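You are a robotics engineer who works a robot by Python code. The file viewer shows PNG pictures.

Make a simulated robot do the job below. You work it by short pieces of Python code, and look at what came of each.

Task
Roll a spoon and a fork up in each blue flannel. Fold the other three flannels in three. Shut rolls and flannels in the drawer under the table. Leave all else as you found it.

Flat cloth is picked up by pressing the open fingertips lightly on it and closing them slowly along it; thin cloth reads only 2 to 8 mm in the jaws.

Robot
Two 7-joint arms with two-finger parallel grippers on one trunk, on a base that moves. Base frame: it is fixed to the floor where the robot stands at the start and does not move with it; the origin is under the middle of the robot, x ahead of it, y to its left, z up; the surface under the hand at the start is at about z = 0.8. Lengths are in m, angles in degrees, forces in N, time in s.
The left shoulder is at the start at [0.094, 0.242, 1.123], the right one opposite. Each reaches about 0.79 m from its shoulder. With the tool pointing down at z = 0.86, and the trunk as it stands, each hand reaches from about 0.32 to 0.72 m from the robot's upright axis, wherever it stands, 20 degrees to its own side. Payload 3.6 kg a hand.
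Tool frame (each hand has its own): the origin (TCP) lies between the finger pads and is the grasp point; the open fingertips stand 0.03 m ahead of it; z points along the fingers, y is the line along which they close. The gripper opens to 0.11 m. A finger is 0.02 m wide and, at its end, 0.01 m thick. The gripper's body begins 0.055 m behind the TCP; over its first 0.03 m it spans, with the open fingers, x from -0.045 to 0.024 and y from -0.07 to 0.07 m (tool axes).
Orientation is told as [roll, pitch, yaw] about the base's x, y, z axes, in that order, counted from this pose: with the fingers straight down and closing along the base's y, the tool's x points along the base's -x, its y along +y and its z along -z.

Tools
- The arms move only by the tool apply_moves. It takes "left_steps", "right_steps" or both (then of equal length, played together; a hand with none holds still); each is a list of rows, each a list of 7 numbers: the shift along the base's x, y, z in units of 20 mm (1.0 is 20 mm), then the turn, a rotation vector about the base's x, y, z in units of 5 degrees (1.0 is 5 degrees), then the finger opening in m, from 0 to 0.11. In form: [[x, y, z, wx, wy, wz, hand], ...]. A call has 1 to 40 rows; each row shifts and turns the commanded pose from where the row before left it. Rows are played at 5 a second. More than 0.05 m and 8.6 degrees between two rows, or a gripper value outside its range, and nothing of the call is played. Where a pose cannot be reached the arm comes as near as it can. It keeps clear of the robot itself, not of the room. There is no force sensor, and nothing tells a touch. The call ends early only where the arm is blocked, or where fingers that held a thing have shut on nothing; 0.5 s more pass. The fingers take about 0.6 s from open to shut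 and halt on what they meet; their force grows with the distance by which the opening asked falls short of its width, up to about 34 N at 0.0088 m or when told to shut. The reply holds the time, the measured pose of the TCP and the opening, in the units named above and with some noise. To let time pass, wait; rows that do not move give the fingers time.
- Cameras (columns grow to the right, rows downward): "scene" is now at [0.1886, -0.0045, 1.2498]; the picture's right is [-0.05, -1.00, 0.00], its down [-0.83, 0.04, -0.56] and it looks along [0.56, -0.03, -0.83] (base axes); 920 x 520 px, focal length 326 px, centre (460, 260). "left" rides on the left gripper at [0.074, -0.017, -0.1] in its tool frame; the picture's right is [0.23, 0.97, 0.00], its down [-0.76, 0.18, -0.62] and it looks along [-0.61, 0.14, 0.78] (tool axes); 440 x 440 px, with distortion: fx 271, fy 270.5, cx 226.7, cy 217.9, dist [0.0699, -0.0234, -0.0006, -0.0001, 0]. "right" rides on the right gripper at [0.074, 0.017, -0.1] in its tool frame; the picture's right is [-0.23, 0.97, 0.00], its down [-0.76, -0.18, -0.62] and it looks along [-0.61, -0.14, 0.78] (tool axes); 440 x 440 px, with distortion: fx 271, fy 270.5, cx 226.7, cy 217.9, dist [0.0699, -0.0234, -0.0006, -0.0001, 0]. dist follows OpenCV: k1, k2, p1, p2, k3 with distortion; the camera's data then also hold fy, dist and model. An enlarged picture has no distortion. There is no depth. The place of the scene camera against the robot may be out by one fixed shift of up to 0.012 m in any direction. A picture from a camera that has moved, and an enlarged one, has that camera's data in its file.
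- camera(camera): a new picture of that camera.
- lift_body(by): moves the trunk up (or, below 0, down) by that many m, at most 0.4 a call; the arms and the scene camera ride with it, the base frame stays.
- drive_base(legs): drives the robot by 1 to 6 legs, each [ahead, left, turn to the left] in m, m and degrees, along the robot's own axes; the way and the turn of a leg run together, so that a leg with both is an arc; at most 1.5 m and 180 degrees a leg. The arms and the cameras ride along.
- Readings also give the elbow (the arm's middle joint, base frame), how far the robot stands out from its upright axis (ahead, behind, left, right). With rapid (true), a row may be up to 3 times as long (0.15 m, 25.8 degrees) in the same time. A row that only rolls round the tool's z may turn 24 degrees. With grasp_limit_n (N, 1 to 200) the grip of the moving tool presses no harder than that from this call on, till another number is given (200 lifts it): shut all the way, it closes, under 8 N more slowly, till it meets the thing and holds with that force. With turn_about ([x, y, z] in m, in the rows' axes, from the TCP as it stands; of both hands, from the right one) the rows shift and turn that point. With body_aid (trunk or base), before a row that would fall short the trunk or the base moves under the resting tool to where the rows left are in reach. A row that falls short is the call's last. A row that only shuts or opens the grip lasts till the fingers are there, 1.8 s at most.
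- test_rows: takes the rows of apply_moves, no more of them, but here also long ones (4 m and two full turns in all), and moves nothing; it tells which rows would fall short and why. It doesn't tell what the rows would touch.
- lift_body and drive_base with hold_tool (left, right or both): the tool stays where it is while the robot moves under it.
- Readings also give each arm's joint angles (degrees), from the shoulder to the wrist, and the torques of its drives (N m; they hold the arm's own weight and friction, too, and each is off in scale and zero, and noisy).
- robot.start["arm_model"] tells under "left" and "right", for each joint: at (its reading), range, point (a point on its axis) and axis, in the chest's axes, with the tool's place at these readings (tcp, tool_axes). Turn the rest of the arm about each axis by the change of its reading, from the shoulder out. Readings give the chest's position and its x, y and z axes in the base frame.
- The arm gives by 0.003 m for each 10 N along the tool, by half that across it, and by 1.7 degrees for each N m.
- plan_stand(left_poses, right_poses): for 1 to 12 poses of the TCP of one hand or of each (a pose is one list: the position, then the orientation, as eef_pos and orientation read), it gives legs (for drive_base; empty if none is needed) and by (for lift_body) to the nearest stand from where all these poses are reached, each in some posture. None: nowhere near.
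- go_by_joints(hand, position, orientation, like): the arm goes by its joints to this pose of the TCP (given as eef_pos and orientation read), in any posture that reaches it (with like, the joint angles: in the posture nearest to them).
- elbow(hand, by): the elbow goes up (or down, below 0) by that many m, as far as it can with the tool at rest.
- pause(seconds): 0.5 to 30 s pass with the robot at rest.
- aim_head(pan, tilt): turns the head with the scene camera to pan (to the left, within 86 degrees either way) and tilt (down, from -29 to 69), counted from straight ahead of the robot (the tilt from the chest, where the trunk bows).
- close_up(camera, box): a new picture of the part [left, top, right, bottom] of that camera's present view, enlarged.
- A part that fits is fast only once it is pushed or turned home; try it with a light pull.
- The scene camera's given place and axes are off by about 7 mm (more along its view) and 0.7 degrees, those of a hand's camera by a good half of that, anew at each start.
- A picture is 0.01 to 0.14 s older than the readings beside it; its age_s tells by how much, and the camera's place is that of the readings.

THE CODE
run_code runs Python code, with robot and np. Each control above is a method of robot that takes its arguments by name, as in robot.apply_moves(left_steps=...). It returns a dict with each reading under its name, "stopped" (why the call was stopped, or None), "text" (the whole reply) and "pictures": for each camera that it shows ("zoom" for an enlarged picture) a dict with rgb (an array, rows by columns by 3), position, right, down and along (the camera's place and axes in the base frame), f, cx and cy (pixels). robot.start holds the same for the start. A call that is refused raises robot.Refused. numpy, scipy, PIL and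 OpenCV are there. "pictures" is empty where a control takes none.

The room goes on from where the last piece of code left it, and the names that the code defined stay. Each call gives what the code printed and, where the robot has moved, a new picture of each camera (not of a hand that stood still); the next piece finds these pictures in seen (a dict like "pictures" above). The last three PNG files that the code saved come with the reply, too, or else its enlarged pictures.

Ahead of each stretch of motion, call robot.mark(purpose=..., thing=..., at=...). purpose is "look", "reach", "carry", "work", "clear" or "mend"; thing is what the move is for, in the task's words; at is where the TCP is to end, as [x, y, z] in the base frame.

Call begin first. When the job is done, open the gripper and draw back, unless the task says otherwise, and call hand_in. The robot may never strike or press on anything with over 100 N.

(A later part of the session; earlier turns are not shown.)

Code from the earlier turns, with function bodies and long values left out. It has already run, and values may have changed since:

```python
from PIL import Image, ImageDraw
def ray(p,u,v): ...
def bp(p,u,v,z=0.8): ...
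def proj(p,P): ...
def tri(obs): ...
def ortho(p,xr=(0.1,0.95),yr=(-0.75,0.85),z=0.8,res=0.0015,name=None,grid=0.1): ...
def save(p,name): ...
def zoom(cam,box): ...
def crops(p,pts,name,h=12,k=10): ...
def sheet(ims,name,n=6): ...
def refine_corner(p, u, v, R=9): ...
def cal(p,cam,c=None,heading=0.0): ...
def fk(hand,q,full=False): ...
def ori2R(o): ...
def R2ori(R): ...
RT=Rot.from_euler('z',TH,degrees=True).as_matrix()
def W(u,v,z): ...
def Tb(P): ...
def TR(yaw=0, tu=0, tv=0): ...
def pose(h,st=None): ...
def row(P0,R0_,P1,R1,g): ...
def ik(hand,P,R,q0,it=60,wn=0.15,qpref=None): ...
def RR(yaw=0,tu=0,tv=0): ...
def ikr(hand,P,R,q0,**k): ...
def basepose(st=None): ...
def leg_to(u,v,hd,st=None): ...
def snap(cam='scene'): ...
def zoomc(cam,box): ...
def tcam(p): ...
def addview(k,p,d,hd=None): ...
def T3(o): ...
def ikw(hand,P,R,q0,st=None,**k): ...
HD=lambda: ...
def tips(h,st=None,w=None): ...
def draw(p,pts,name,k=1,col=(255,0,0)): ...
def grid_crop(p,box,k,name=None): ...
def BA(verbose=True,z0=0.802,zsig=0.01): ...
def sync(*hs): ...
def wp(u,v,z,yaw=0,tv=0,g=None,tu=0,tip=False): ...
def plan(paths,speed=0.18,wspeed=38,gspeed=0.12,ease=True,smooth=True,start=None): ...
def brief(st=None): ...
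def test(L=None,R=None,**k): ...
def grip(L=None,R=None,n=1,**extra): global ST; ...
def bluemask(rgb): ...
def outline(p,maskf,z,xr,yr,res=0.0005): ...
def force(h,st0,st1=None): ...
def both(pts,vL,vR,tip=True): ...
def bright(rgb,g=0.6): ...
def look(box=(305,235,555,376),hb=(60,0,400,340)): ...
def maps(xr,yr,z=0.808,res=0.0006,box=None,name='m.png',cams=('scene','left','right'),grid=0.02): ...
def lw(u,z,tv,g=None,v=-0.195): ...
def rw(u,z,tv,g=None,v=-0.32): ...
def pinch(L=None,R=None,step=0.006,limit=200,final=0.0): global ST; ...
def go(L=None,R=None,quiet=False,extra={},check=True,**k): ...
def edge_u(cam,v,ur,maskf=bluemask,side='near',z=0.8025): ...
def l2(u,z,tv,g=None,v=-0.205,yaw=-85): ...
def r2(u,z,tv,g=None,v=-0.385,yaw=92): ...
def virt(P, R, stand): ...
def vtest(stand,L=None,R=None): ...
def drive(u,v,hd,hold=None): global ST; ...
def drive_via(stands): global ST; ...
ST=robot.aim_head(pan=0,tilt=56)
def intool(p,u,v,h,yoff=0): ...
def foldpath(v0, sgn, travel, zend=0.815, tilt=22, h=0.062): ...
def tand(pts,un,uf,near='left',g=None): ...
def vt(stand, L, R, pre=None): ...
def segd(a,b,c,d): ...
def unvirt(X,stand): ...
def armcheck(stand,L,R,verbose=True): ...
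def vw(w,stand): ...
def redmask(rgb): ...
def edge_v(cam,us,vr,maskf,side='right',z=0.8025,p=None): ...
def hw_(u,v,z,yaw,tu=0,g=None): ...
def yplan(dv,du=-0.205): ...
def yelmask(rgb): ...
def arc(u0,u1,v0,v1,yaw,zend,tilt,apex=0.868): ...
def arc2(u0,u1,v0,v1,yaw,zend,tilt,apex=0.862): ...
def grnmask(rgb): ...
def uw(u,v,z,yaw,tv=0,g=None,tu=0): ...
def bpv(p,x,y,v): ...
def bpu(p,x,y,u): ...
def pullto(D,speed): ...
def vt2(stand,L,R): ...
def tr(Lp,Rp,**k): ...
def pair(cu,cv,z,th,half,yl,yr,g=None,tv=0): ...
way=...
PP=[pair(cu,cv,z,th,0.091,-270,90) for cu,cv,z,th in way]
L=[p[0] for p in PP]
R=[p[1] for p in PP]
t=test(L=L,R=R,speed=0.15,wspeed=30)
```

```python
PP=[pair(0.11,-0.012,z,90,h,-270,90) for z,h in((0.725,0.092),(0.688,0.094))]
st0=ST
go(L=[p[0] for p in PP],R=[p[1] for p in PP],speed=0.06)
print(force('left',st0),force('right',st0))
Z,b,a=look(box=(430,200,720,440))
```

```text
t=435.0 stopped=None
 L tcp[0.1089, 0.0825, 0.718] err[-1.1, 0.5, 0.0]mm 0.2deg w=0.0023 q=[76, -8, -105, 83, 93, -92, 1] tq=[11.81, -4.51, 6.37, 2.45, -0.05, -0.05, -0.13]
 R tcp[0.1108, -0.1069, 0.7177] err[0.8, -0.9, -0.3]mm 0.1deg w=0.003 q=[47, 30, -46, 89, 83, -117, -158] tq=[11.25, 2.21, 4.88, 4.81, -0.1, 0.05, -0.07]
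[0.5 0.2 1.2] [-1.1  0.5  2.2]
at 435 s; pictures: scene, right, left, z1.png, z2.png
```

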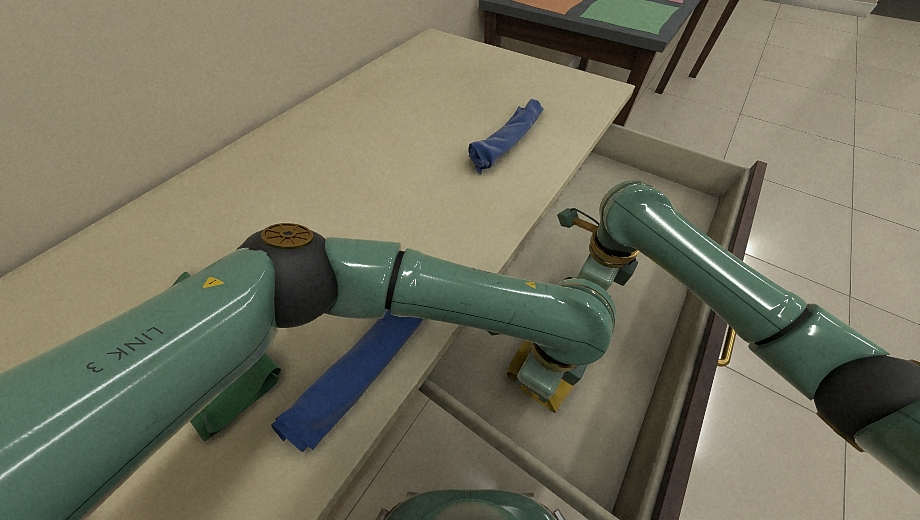

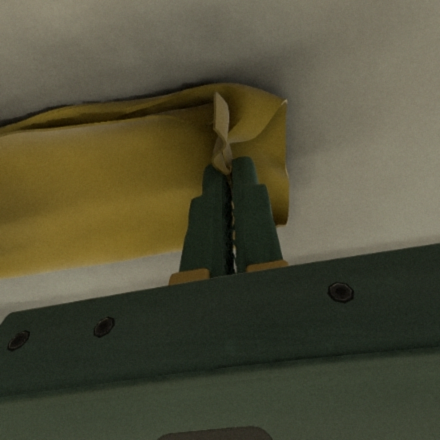

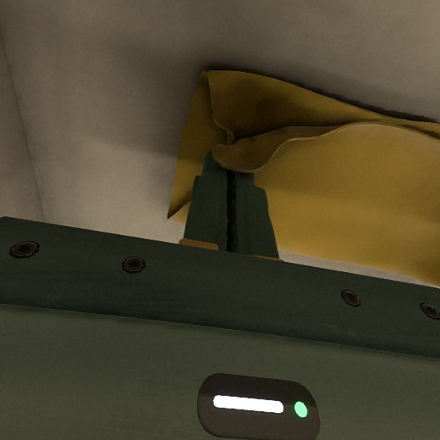

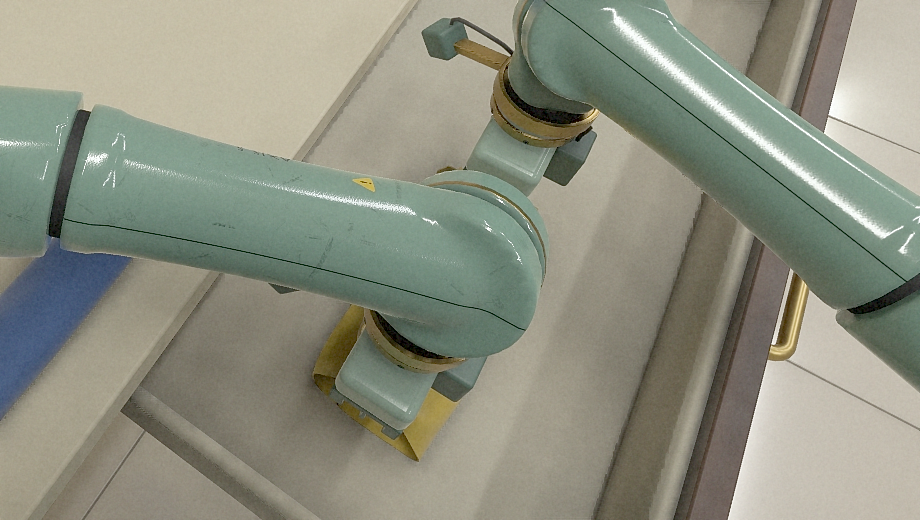

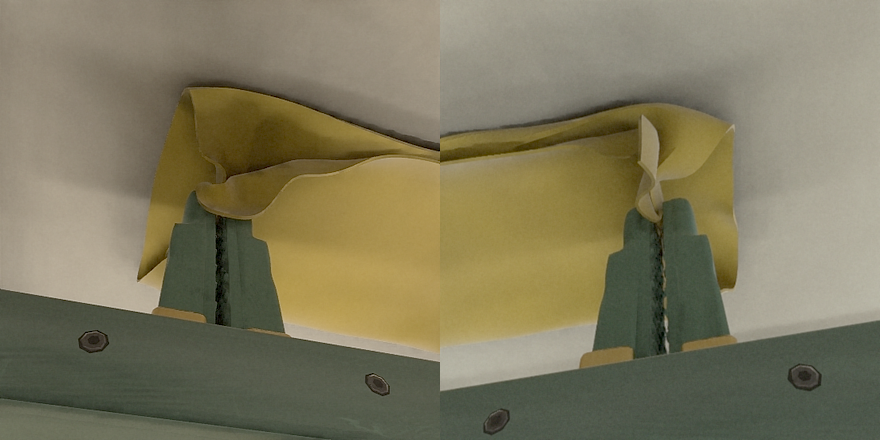

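```python
print(T3([(Z,418,461),(b,138,279)]));print(T3([(Z,315,380),(b,188,88)]))
for z in(0.66,0.668): print(z,[np.round(Tb(bp(b,*uv,z)),4)[:2] for uv in((138,279),(188,88),(440,150),(440,350))],[np.round(Tb(bp(a,uv[0]-440,uv[1],z)),4)[:2] for uv in((737,288),(734,126),(440,132),(440,345))])
```

```text
(array([0.057, 0.108, 0.68 ]), [array([-3.,  2.]), array([4. , 3.4])])
(array([0.147, 0.101, 0.682]), [array([-3.3,  0.4]), array([3.2, 7.5])])
0.66 [array([0.041, 0.112]), array([0.144, 0.103]), array([ 0.146, -0.01 ]), array([ 0.027, -0.093])] [array([ 0.046, -0.137]), array([ 0.133, -0.144]), array([ 0.158, -0.026]), array([0.042, 0.052])]
0.668 [array([0.048, 0.112]), array([0.146, 0.102]), array([ 0.148, -0.005]), array([ 0.035, -0.083])] [array([ 0.053, -0.136]), array([ 0.135, -0.143]), array([ 0.159, -0.031]), array([0.049, 0.043])]
at 435 s; pictures: none, as the robot has not moved
```

```python
st0=ST
PP=pair(0.108,-0.012,0.674,90,0.096,-270,90)
go(L=[PP[0]],R=[PP[1]],speed=0.03)
print(force('left',st0),force('right',st0))
Z,b,a=look(box=(430,200,720,440))
```

```text
t=436.2 stopped=None
 L tcp[0.1071, 0.0849, 0.7045] err[-0.9, 0.9, 0.5]mm 0.2deg w=0.0023 q=[75, -9, -106, 82, 91, -90, 0] tq=[11.54, -4.22, 5.76, 2.57, 0.15, -0.07, -0.13]
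 R tcp[0.109, -0.1093, 0.7047] err[1.0, -1.3, 0.7]mm 0.2deg w=0.003 q=[46, 30, -46, 87, 81, -114, -161] tq=[10.79, 1.53, 4.28, 4.17, -0.02, -0.02, 0.0]
[-0.2 -1.3  0.7] [ 0.3 -0.5  1.7]
at 436 s; pictures: scene, right, left, z1.png, z2.png
```

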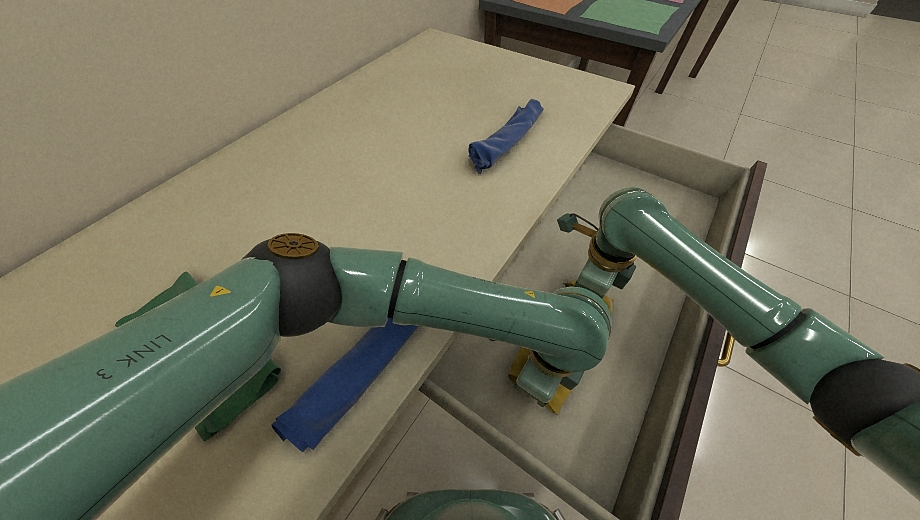

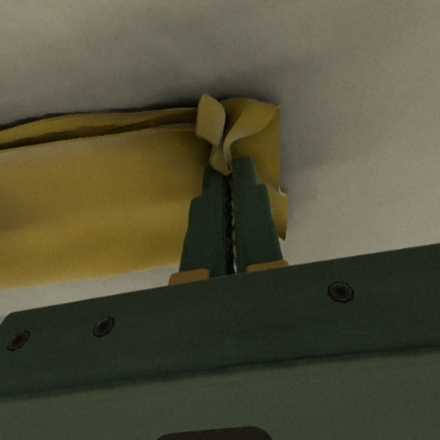

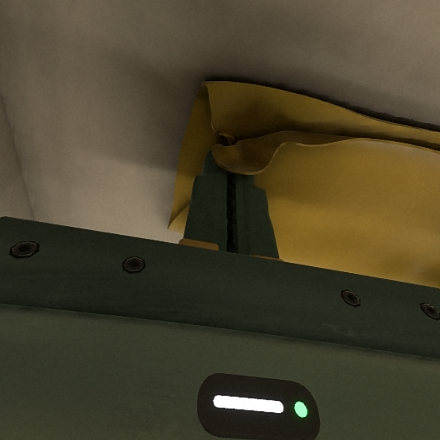

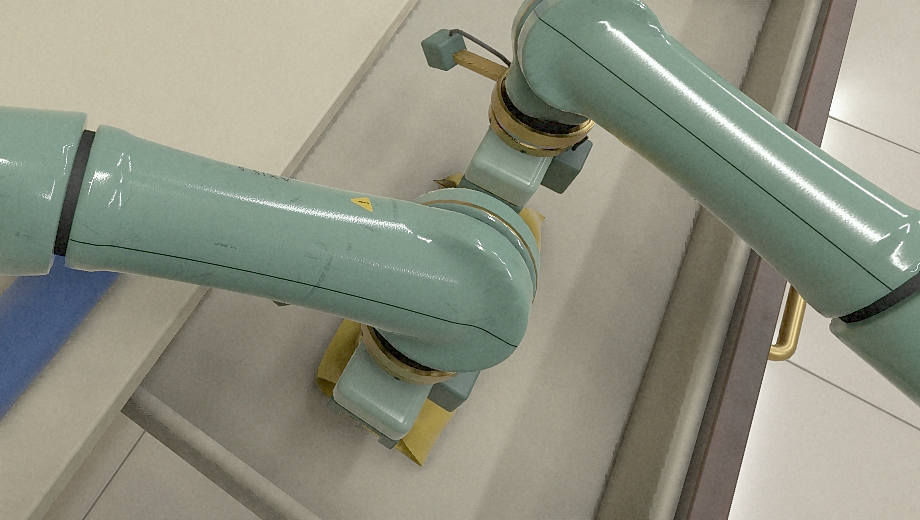

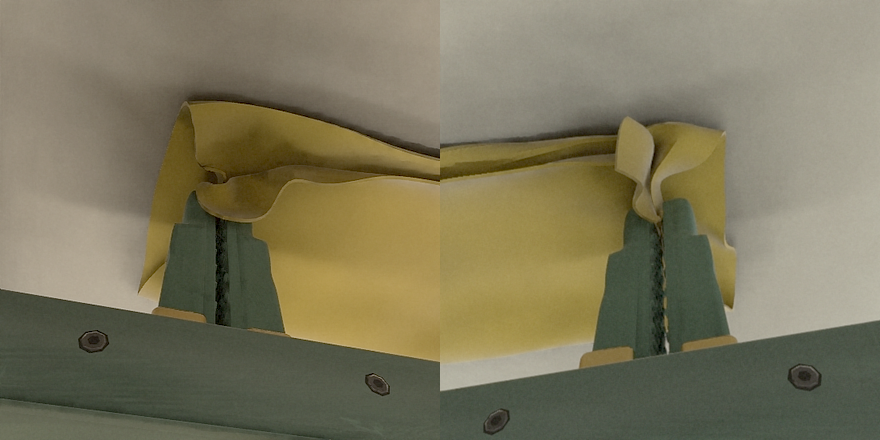

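```python
pl=snap('left')
for z in(0.655,0.665): print(z,[np.round(Tb(bp(pl,*uv,z)),4)[:2] for uv in((35,220),(3,110))])
robot.mark(purpose='clear',thing='yellow flannel',at=W(0.108,-0.012,0.78).tolist())
st0=ST
PP=pair(0.108,-0.012,0.669,90,0.096,-270,90)
go(L=[PP[0]],R=[PP[1]],speed=0.03,quiet=True);print(force('left',st0),force('right',st0));brief()
PP=pair(0.108,-0.012,0.670,90,0.106,-270,90,g=0.024)
go(L=[PP[0]],R=[PP[1]],speed=0.04,gspeed=0.05)
Z,b,a=look(box=(430,200,720,440))
```

```text
0.655 [array([0.022, 0.203]), array([0.1  , 0.204])]
0.665 [array([0.033, 0.197]), array([0.105, 0.198])]
[1.3 1.3 3. ] [-0.3 -0.6  0.5]
t=436.8 stopped=None
 L tcp[0.1074, 0.0843, 0.7006] err[-0.6, 0.3, 1.6]mm 0.2deg w=0.0023 q=[74, -9, -106, 81, 91, -90, -1] tq=[11.02, -4.57, 5.3, 2.48, 0.01, 0.13, -0.09]
 R tcp[0.1091, -0.1095, 0.7002] err[1.1, -1.5, 1.2]mm 0.2deg w=0.0032 q=[46, 29, -46, 86, 80, -113, -162] tq=[10.26, 2.02, 3.86, 4.59, 0.08, 0.11, -0.04]
t=437.9 stopped=None
 L tcp[0.107, 0.0938, 0.6999] err[-1.0, -0.2, -0.1]mm 0.1deg w=0.0244 q=[74, -8, -107, 83, 90, -90, 1] tq=[11.31, -4.82, 5.98, 2.26, 0.15, -0.12, -0.2]
 R tcp[0.1095, -0.1196, 0.6999] err[1.5, -1.6, -0.1]mm 0.2deg w=0.0239 q=[47, 29, -46, 84, 80, -112, -164] tq=[12.08, 1.41, 4.65, 4.67, -0.01, 0.03, 0.0]
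at 438 s; pictures: scene, right, left, z1.png, z2.png
```

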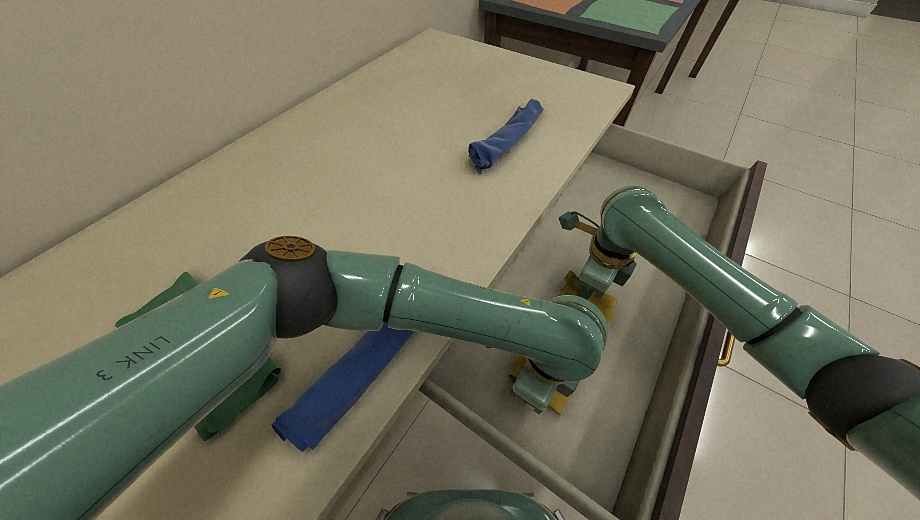

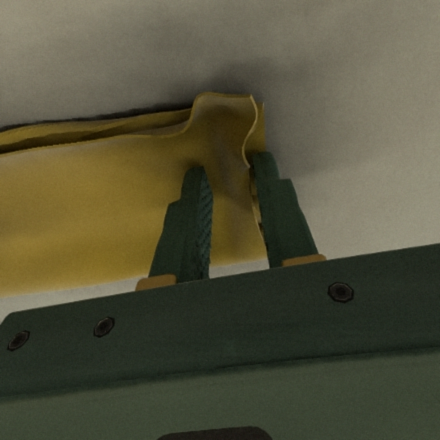

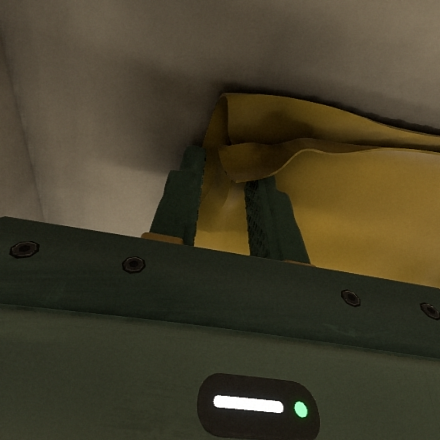

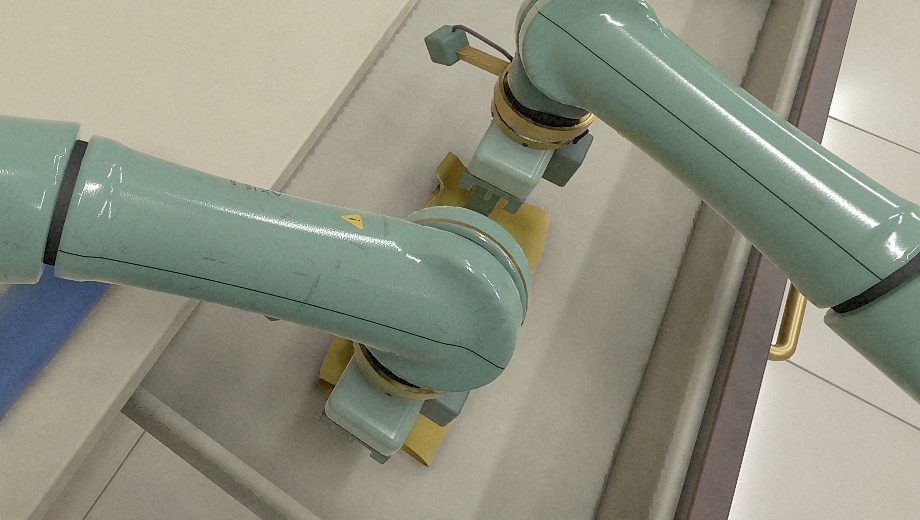

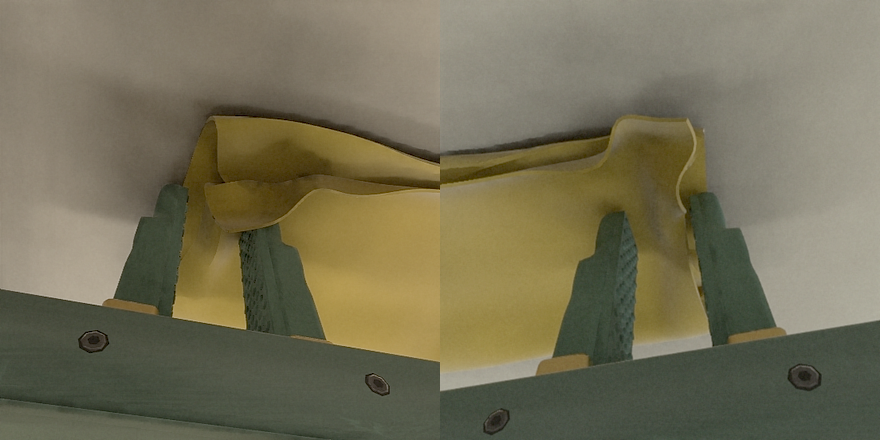

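```python
L=[uw(0.107,0.112,0.673,-180,0,0.02),uw(0.107,0.116,0.70,-180,0,0.02),uw(0.107,0.12,0.80,-180,0,0.03),uw(0.16,0.16,0.885,-190,0,0.036)]
R=[uw(0.108,-0.144,0.673,180,0,0.022),uw(0.108,-0.15,0.70,180,0,0.022),uw(0.105,-0.148,0.80,178,0,0.03),uw(0.105,-0.12,0.885,165,0,0.036)]
go(L=L,R=R,speed=[0.05,0.08,0.18,0.2])
Z=zoomc('scene',(470,240,680,440));Image.fromarray(bright(Z['rgb'])).save('z1.png')
maps((0.0,0.22),(-0.18,0.16),z=0.672,res=0.0006)
```

```text
t=440.6 stopped=None
 L tcp[0.1586, 0.1608, 0.915] err[-1.4, 0.8, 0.0]mm 0.3deg w=0.035 q=[102, 7, -94, 121, 121, -105, 12] tq=[12.63, -0.93, 6.46, 0.01, 0.07, -0.2, -0.18]
 R tcp[0.1057, -0.1216, 0.915] err[0.7, -1.6, 0.0]mm 0.1deg w=0.035 q=[76, 41, -57, 101, 125, -138, -117] tq=[13.36, 0.99, 6.23, 1.78, 0.09, -0.11, -0.08]
at 441 s; pictures: scene, right, left, z1.png, m.png
```

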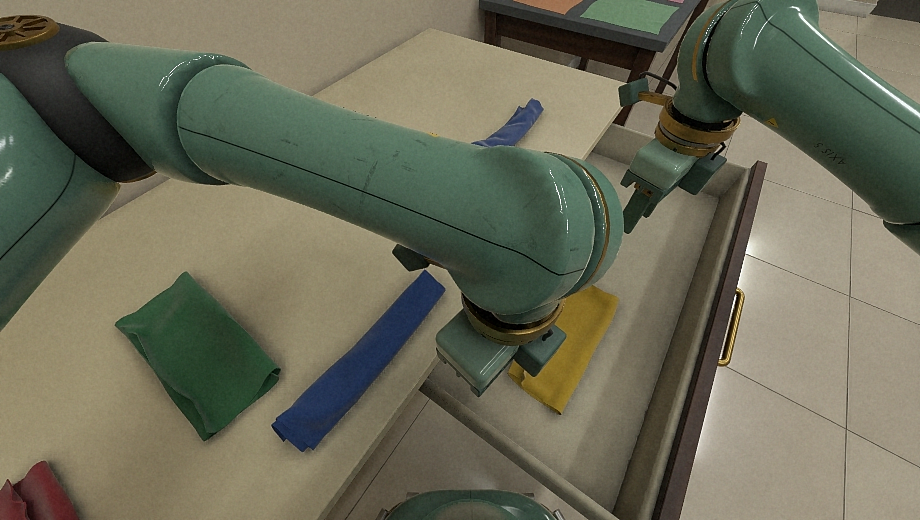

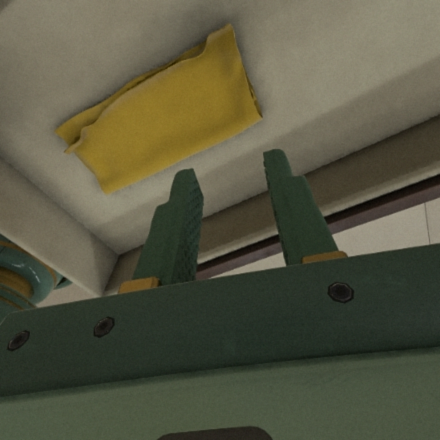

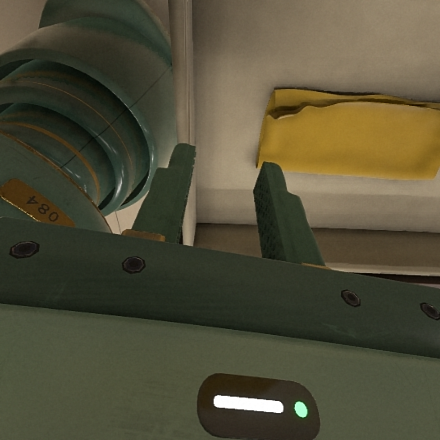

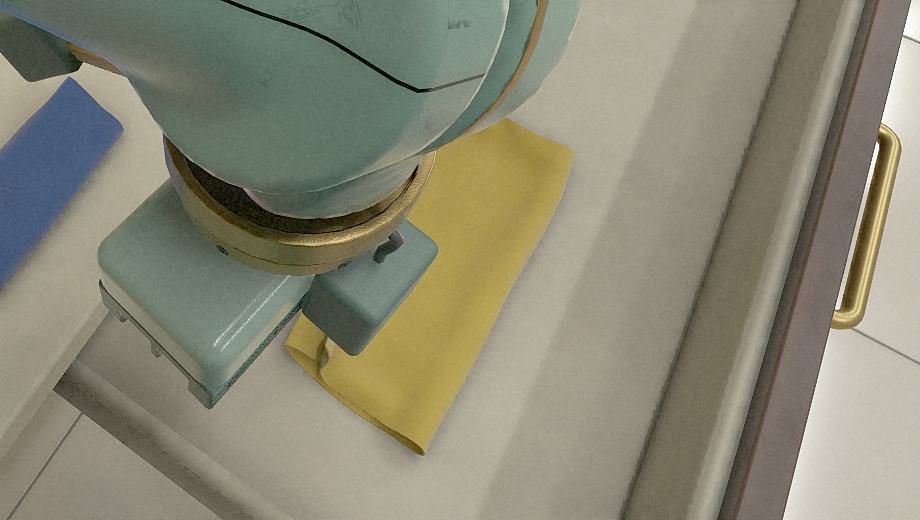

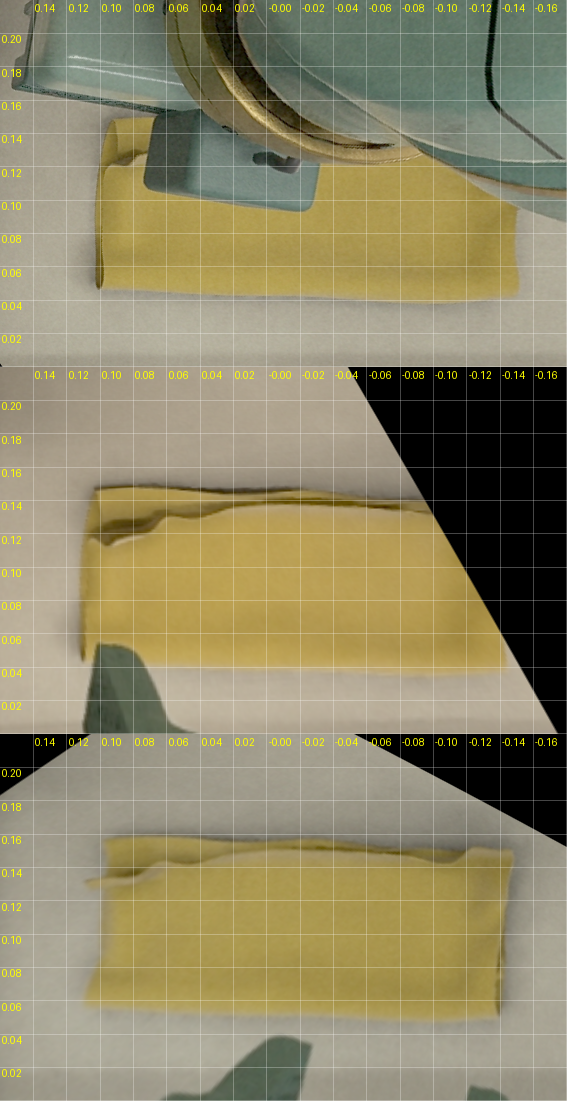

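```python
pl=snap('left');bz=zoomc('left',(0,0,240,240));Image.fromarray(bright(bz['rgb'],0.5)).save('z1.png')
az=zoomc('right',(30,10,280,260));Image.fromarray(bright(az['rgb'])).save('z2.png')
u0,v0,h0=basepose()
def axisdist(p,x,y):
    d=RT.T@ray(p,x,y);o=Tb(p['position']);t=((np.array([u0,v0])-o[:2])@d[:2])/(d[:2]@d[:2]);X=o+d*t
    return round(float(np.linalg.norm(X[:2]-[u0,v0])),3),round(float(X[2]),3)
for uv in[(112,228),(100,205),(113,200),(135,205),(152,180),(158,150),(170,90)]: print(uv,axisdist(pl,*uv))
```

```text
(112, 228) (0.131, 0.695)
(100, 205) (0.099, 0.648)
(113, 200) (0.113, 0.627)
(135, 205) (0.148, 0.631)
(152, 180) (0.159, 0.546)
(158, 150) (0.147, 0.411)
(170, 90) (0.104, -0.071)
at 441 s; pictures: z1.png, z2.png
```

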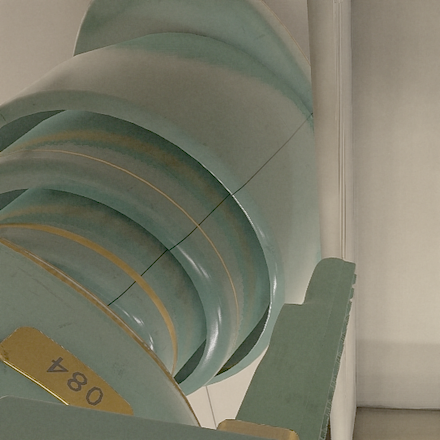

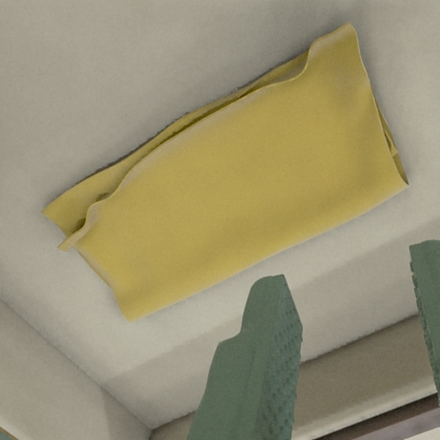

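```python
maps((0.37,0.69),(0.26,0.44),z=0.808,res=0.0006,cams=('scene',))
cur=basepose()
for hd in(-36,-30,-24):
    S_=(0.0,0.44,hd)
    Lq=[uw(0.6,0.36,0.90,-230),uw(0.63,0.343,0.85,-272),uw(0.63,0.343,0.8,-272,2),uw(0.615,0.343,0.8,-272,2),uw(0.6,0.33,0.93,-270)]
    Rq=[uw(0.38,0.28,0.90,120),uw(0.412,0.353,0.85,88),uw(0.412,0.353,0.8,88,-2),uw(0.428,0.353,0.8,88,-2),uw(0.42,0.34,0.93,90)]
    vt2(S_,Lq,Rq)
```

```text
[  0.     0.44 -36.  ] every row is in reach
[  0.     0.44 -30.  ] every row is in reach
[  0.     0.44 -24.  ] every row is in reach
at 441 s; pictures: scene, m.png
```

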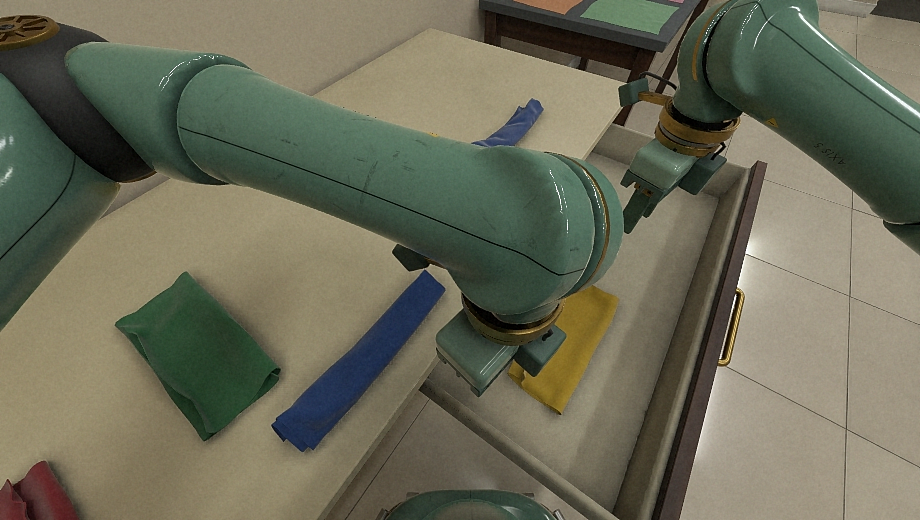

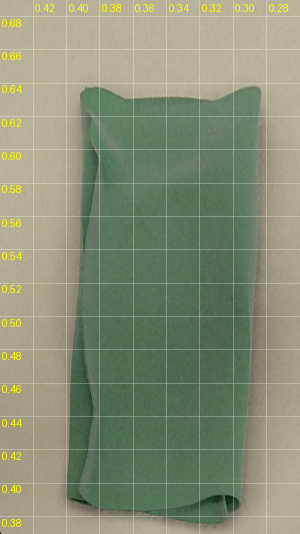

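```python
S_=(0.0,0.44,-33)
Lw=vw(uw(0.625,0.343,0.865,-272,2,0.038),S_);Rw=vw(uw(0.41,0.353,0.865,88,-2,0.04),S_)
print(np.round(Tb(Lw[0]),3),np.round(Tb(Rw[0]),3))
Lp=[uw(0.33,0.20,0.895,-225,0,0.038),uw(0.49,0.16,0.885,-268,0,0.038),Lw];Rp=[uw(0.16,-0.01,0.895,130,0,0.038),uw(0.275,0.14,0.885,88,0,0.04),Rw]
t=test(L=Lp,R=Rp,speed=0.22,wspeed=42);o=armcheck(basepose(),Lp,Rp)
robot.mark(purpose='reach',thing='green flannel',at=W(0.52,0.348,0.83).tolist())
if 'every row is in reach' in t:
    go(L=Lp,R=Rp,speed=0.22,wspeed=42,quiet=True)
    drive(*S_)
    go(L=[uw(0.627,0.343,0.838,-272,2,0.038)],R=[uw(0.408,0.353,0.838,88,-2,0.04)],speed=0.1)
    maps((0.37,0.69),(0.26,0.44),z=0.805,res=0.0006)
```

```text
[0.543 0.111 0.895] [0.346 0.203 0.895]
14 rows: every row is in reach
elbL [0.55 0.39 1.12] elbR [-0.12 -0.09  1.1 ] d 0.27 (np.int64(1), np.int64(1)) [ 101   41  -90  130  124 -109  -45] [  96   35  -85  112  125 -115  -70]
elbL [0.56 0.44 1.09] elbR [ 0.04 -0.03  1.13] d 0.216 (np.int64(1), np.int64(1)) [  92   50  -80  105  123 -115 -120] [ 103    3  -94  100  123 -104  -14]
elbL [0.53 0.39 1.03] elbR [0.1  0.04 1.1 ] d 0.203 (np.int64(1), np.int64(2)) [  78   38  -58   82  118 -131 -154] [  98  -14  -93   83  117 -105    9]
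stopped None base [ -0.001   0.44  -33.2  ]
t=446.6 stopped=None
 L tcp[0.6283, 0.3428, 0.8676] err[0.3, -0.2, -0.4]mm 0.3deg w=0.038 q=[73, 37, -55, 81, 113, -129, -158] tq=[15.29, 1.74, 6.37, 3.05, -0.03, -0.01, -0.13]
 R tcp[0.4066, 0.3531, 0.8675] err[-0.3, 0.1, -0.5]mm 0.2deg w=0.0409 q=[93, -14, -93, 83, 113, -106, 9] tq=[11.97, -2.07, 6.37, 0.84, -0.17, 0.03, -0.02]
at 447 s; pictures: scene, right, left, m.png
```

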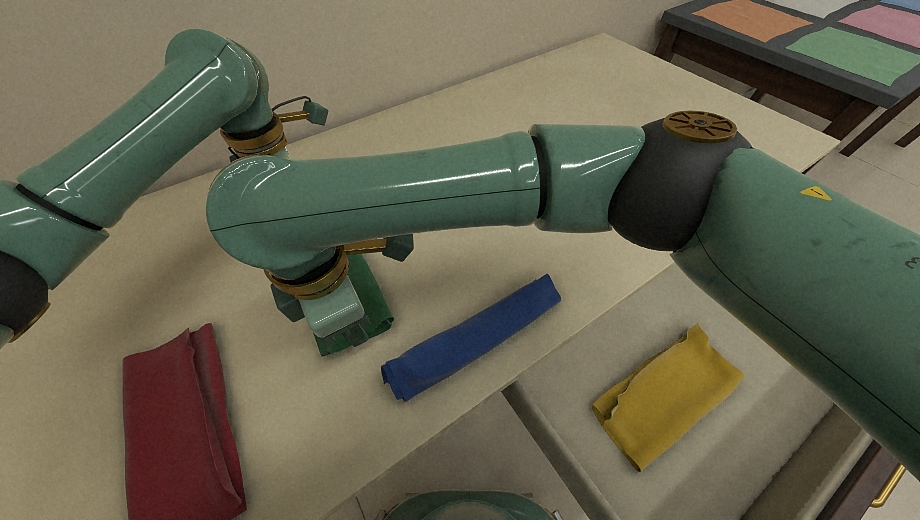

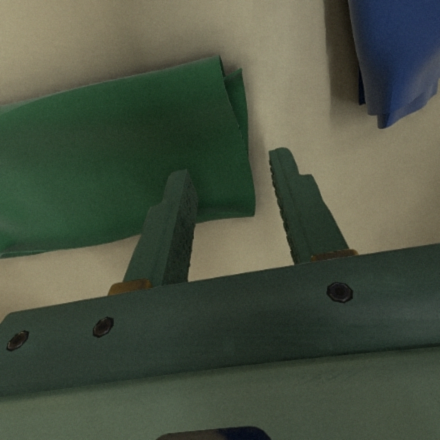

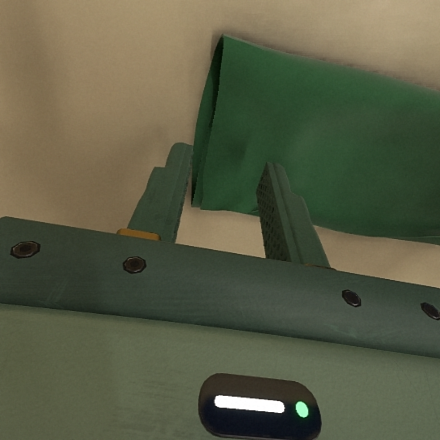

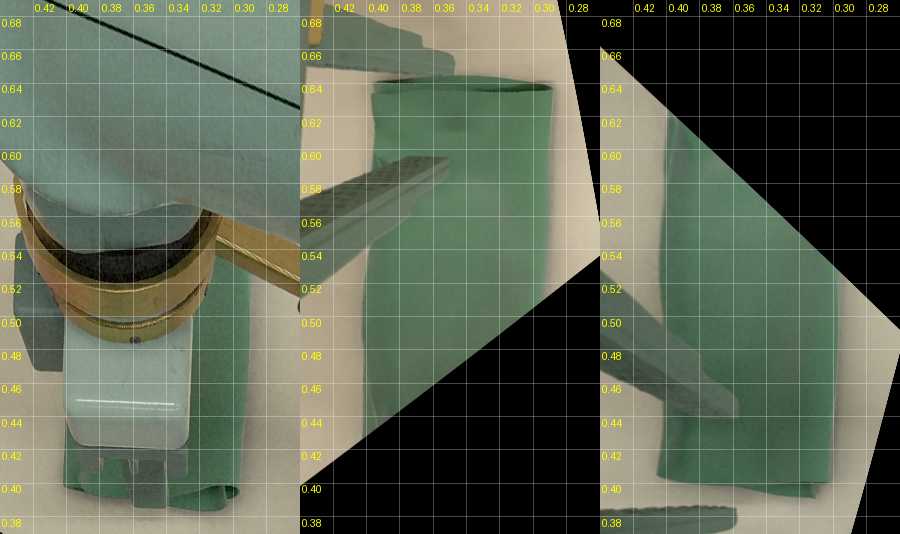

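```python
go(L=[uw(0.628,0.343,0.82,-272,2.3,0.038)],R=[uw(0.411,0.352,0.82,88,-2.3,0.036)],speed=0.08,quiet=True)
st0=ST
go(L=[uw(0.628,0.343,0.7998,-272,2.3)],R=[uw(0.411,0.352,0.8,88,-2.3)],speed=0.04)
print(force('left',st0),force('right',st0))
pinch(L=(-0.0152,0.0005,0),R=(0.0145,-0.0005,0),step=0.007)
Z,b,a=look(box=(230,170,470,400),hb=(110,30,350,270))
```

```text
t=448.8 stopped=None
 L tcp[0.629, 0.3424, 0.8319] err[-0.2, -0.6, 2.1]mm 0.5deg w=0.038 q=[69, 36, -53, 79, 106, -124, -163] tq=[13.07, 2.02, 4.61, 2.83, 0.23, -0.04, -0.1]
 R tcp[0.4096, 0.3518, 0.8321] err[-0.2, -0.2, 2.1]mm 0.3deg w=0.037 q=[88, -14, -95, 80, 107, -103, 6] tq=[10.26, -2.29, 4.78, 1.53, 0.28, 0.31, 0.01]
[ 1.7 -0.4  4.6] [ 1.3 -1.4  5.3]
t=450.4 stopped=None
 L tcp[0.6137, 0.3432, 0.8322] err[-0.3, -0.3, 2.4]mm 0.3deg w=0.0108 q=[68, 37, -54, 83, 107, -124, -159] tq=[12.71, 1.49, 4.7, 2.34, 0.04, -0.01, -0.14]
 R tcp[0.4229, 0.3525, 0.8327] err[-1.4, 1.0, 2.7]mm 0.4deg w=0.0069 q=[88, -15, -94, 76, 107, -102, 3] tq=[10.16, -1.64, 4.28, 0.64, -0.35, 0.02, 0.05]
at 450 s; pictures: scene, right, left, z1.png, z2.png
```

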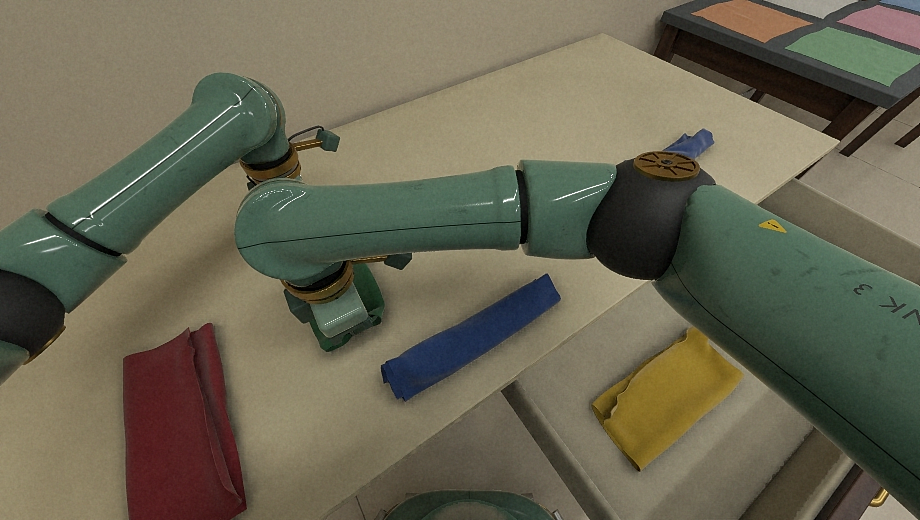

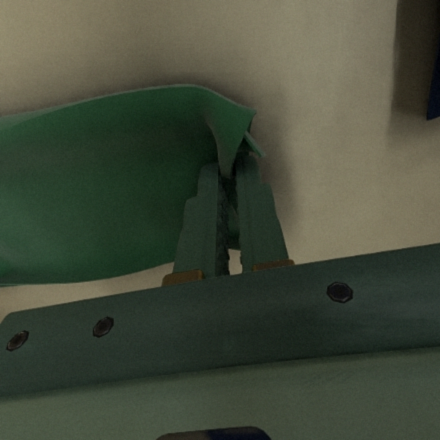

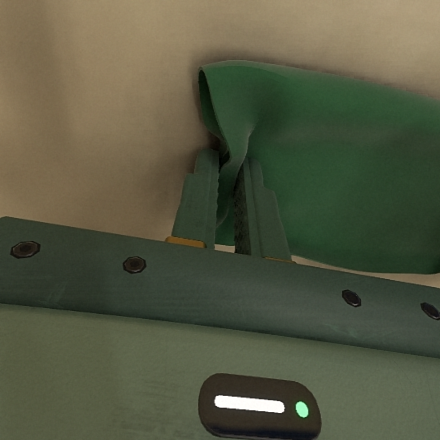

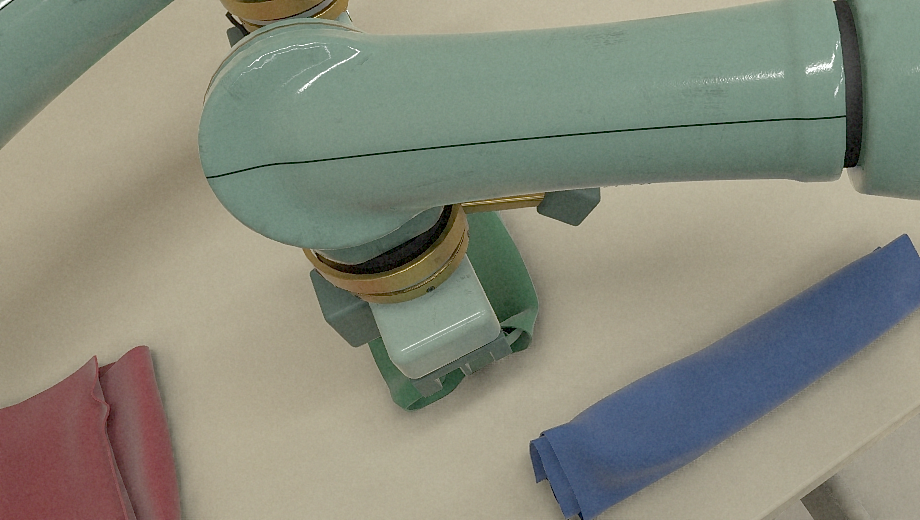

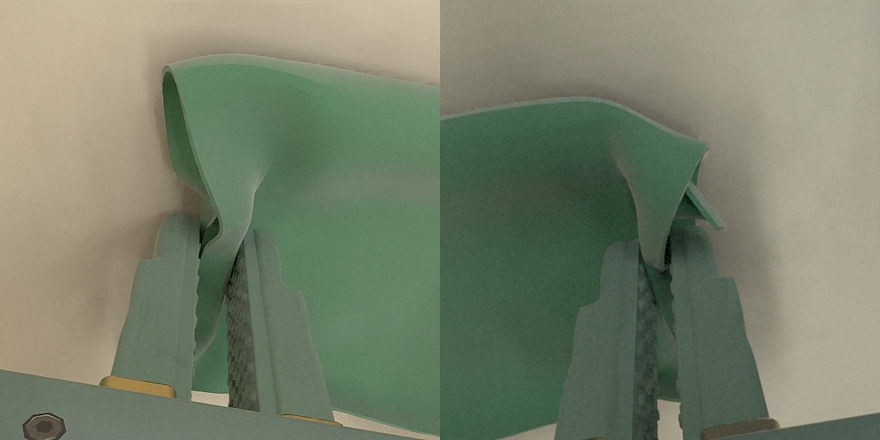

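```python
robot.mark(purpose='carry',thing='green flannel',at=W(-0.005,-0.012,0.703).tolist())
go(L=[uw(0.610,0.3435,0.83,-272,1),uw(0.595,0.342,0.88,-272,0)],R=[uw(0.425,0.3515,0.83,88,-1),uw(0.413,0.349,0.88,88,0)],speed=0.07)
Z,b,a=look(box=(200,130,470,400),hb=(60,0,400,340))
```

```text
t=452.3 stopped=None
 L tcp[0.5947, 0.3417, 0.9099] err[-0.3, -0.3, -0.1]mm 0.2deg w=0.0108 q=[79, 41, -60, 93, 121, -133, -145] tq=[15.19, 1.21, 6.82, 1.76, 0.05, -0.07, -0.2]
 R tcp[0.4131, 0.3486, 0.9101] err[0.1, -0.4, 0.1]mm 0.3deg w=0.0057 q=[98, -14, -90, 80, 122, -110, 8] tq=[11.91, -1.22, 6.64, 0.27, 0.08, -0.08, 0.0]
at 452 s; pictures: scene, right, left, z1.png, z2.png
```

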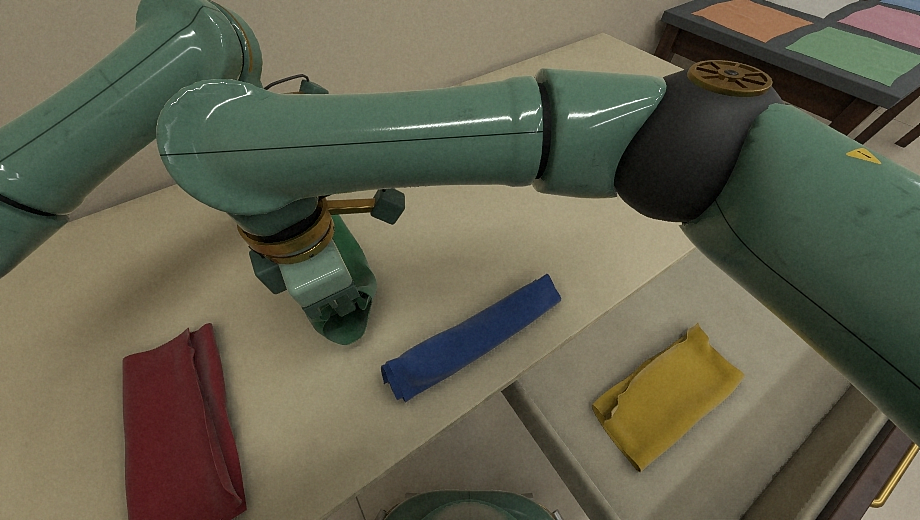

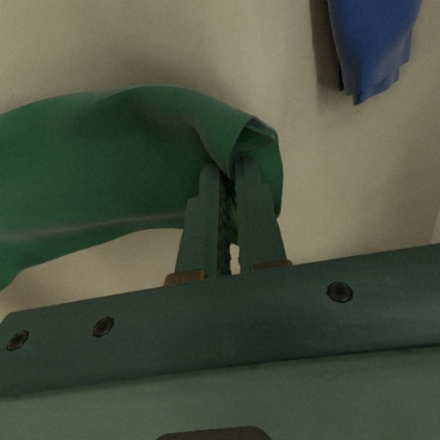

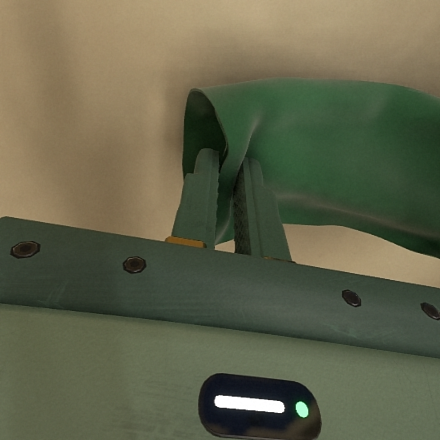

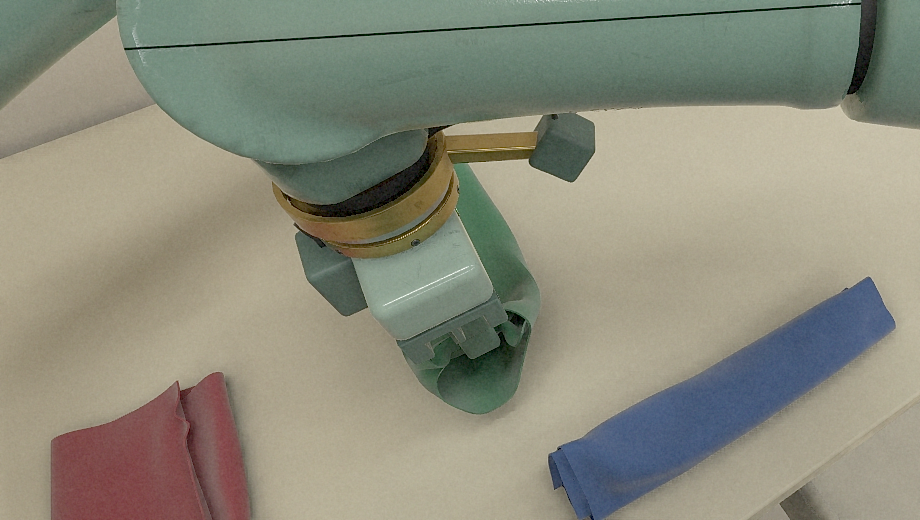

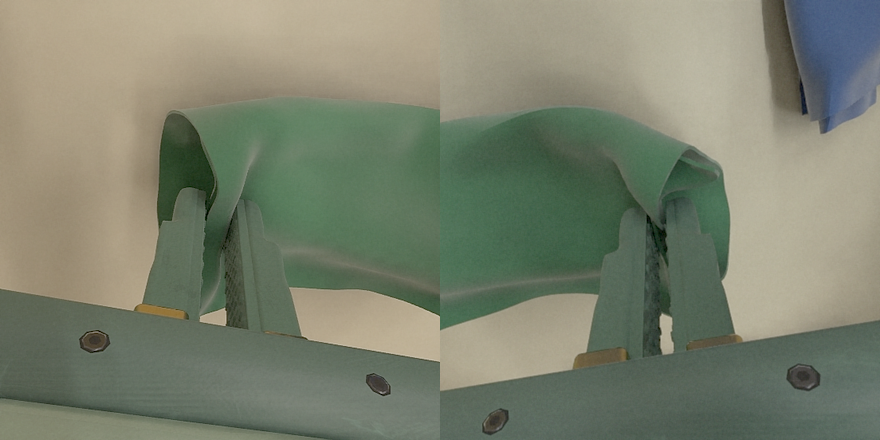

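```python
S_=(0.0,0.44,-65)
f=lambda pr:[vw(w,S_) for w in pr]
endp=f(pair(-0.004,-0.012,0.935,90,0.091,-270,90))
print(np.round(Tb(endp[0][0]),3),np.round(Tb(endp[1][0]),3))
way=[(0.495,0.325,0.93,3),(0.45,0.25,0.942,28),(0.35,0.135,0.942,75)]
PP=[pair(cu,cv,z,th,0.091,-270,90) for cu,cv,z,th in way]+[endp]
L=[p[0] for p in PP];R=[p[1] for p in PP]
t=test(L=L,R=R,speed=0.15,wspeed=30)
o=armcheck(basepose(),L,R)
if 'every row is in reach' in t:
    go(L=L,R=R,speed=[0.12,0.15,0.17,0.17],wspeed=32)
    drive(*S_)
    PP=[pair(-0.004,-0.012,z,90,0.091,-270,90) for z in(0.87,0.77)]
    go(L=[p[0] for p in PP],R=[p[1] for p in PP],speed=0.12)
    Z,b,a=look(box=(400,220,760,500))
```

```text
[0.185 0.13  0.965] [ 0.281 -0.025  0.965]
23 rows: every row is in reach
elbL [0.52 0.61 1.1 ] elbR [0.24 0.08 1.14] d 0.18 (np.int64(1), np.int64(1)) [  94   42  -74   93  130 -127 -139] [ 105   -9  -88   86  130 -112    5]
elbL [0.52 0.58 1.14] elbR [ 0.18 -0.02  1.15] d 0.182 (np.int64(1), np.int64(1)) [ 106   38  -88   99  132 -115 -109] [ 107   12  -88  101  132 -112  -25]
elbL [0.5  0.48 1.18] elbR [ 0.08 -0.1   1.14] d 0.182 (np.int64(2), np.int64(1)) [ 115   18  -96  108  132 -102  -42] [ 105   37  -86  106  132 -116  -90]
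elbL [0.39 0.34 1.18] elbR [ 0.01 -0.12  1.1 ] d 0.178 (np.int64(2), np.int64(1)) [ 113  -16  -92   92  132 -102   24] [  96   49  -76  109  133 -125 -142]
t=457.5 stopped=None
 L tcp[0.185, 0.1297, 0.9648] err[-0.1, -0.6, -0.2]mm 0.1deg w=0.0035 q=[120, -16, -97, 92, 135, -93, 18] tq=[11.2, 3.1, 7.12, -1.43, -0.05, 0.0, -0.19]
 R tcp[0.2801, -0.0244, 0.9644] err[-0.7, 0.1, -0.6]mm 0.2deg w=0.0051 q=[86, 47, -62, 109, 137, -138, -134] tq=[12.07, 1.39, 6.69, 1.41, -0.12, 0.08, 0.04]
stopped None base [  0.003   0.437 -64.9  ]
t=461.7 stopped=None
 L tcp[-0.0033, 0.0792, 0.7997] err[0.7, 0.2, -0.3]mm 0.3deg w=0.0035 q=[97, -19, -111, 87, 110, -84, 17] tq=[11.27, -1.35, 6.61, 0.51, -0.08, -0.03, -0.2]
 R tcp[-0.0039, -0.1028, 0.8] err[0.1, 0.2, 0.0]mm 0.4deg w=0.0051 q=[57, 42, -54, 104, 102, -123, -153] tq=[11.08, 3.01, 6.28, 3.5, -0.12, 0.05, -0.01]
at 462 s; pictures: scene, right, left, z1.png, z2.png
```

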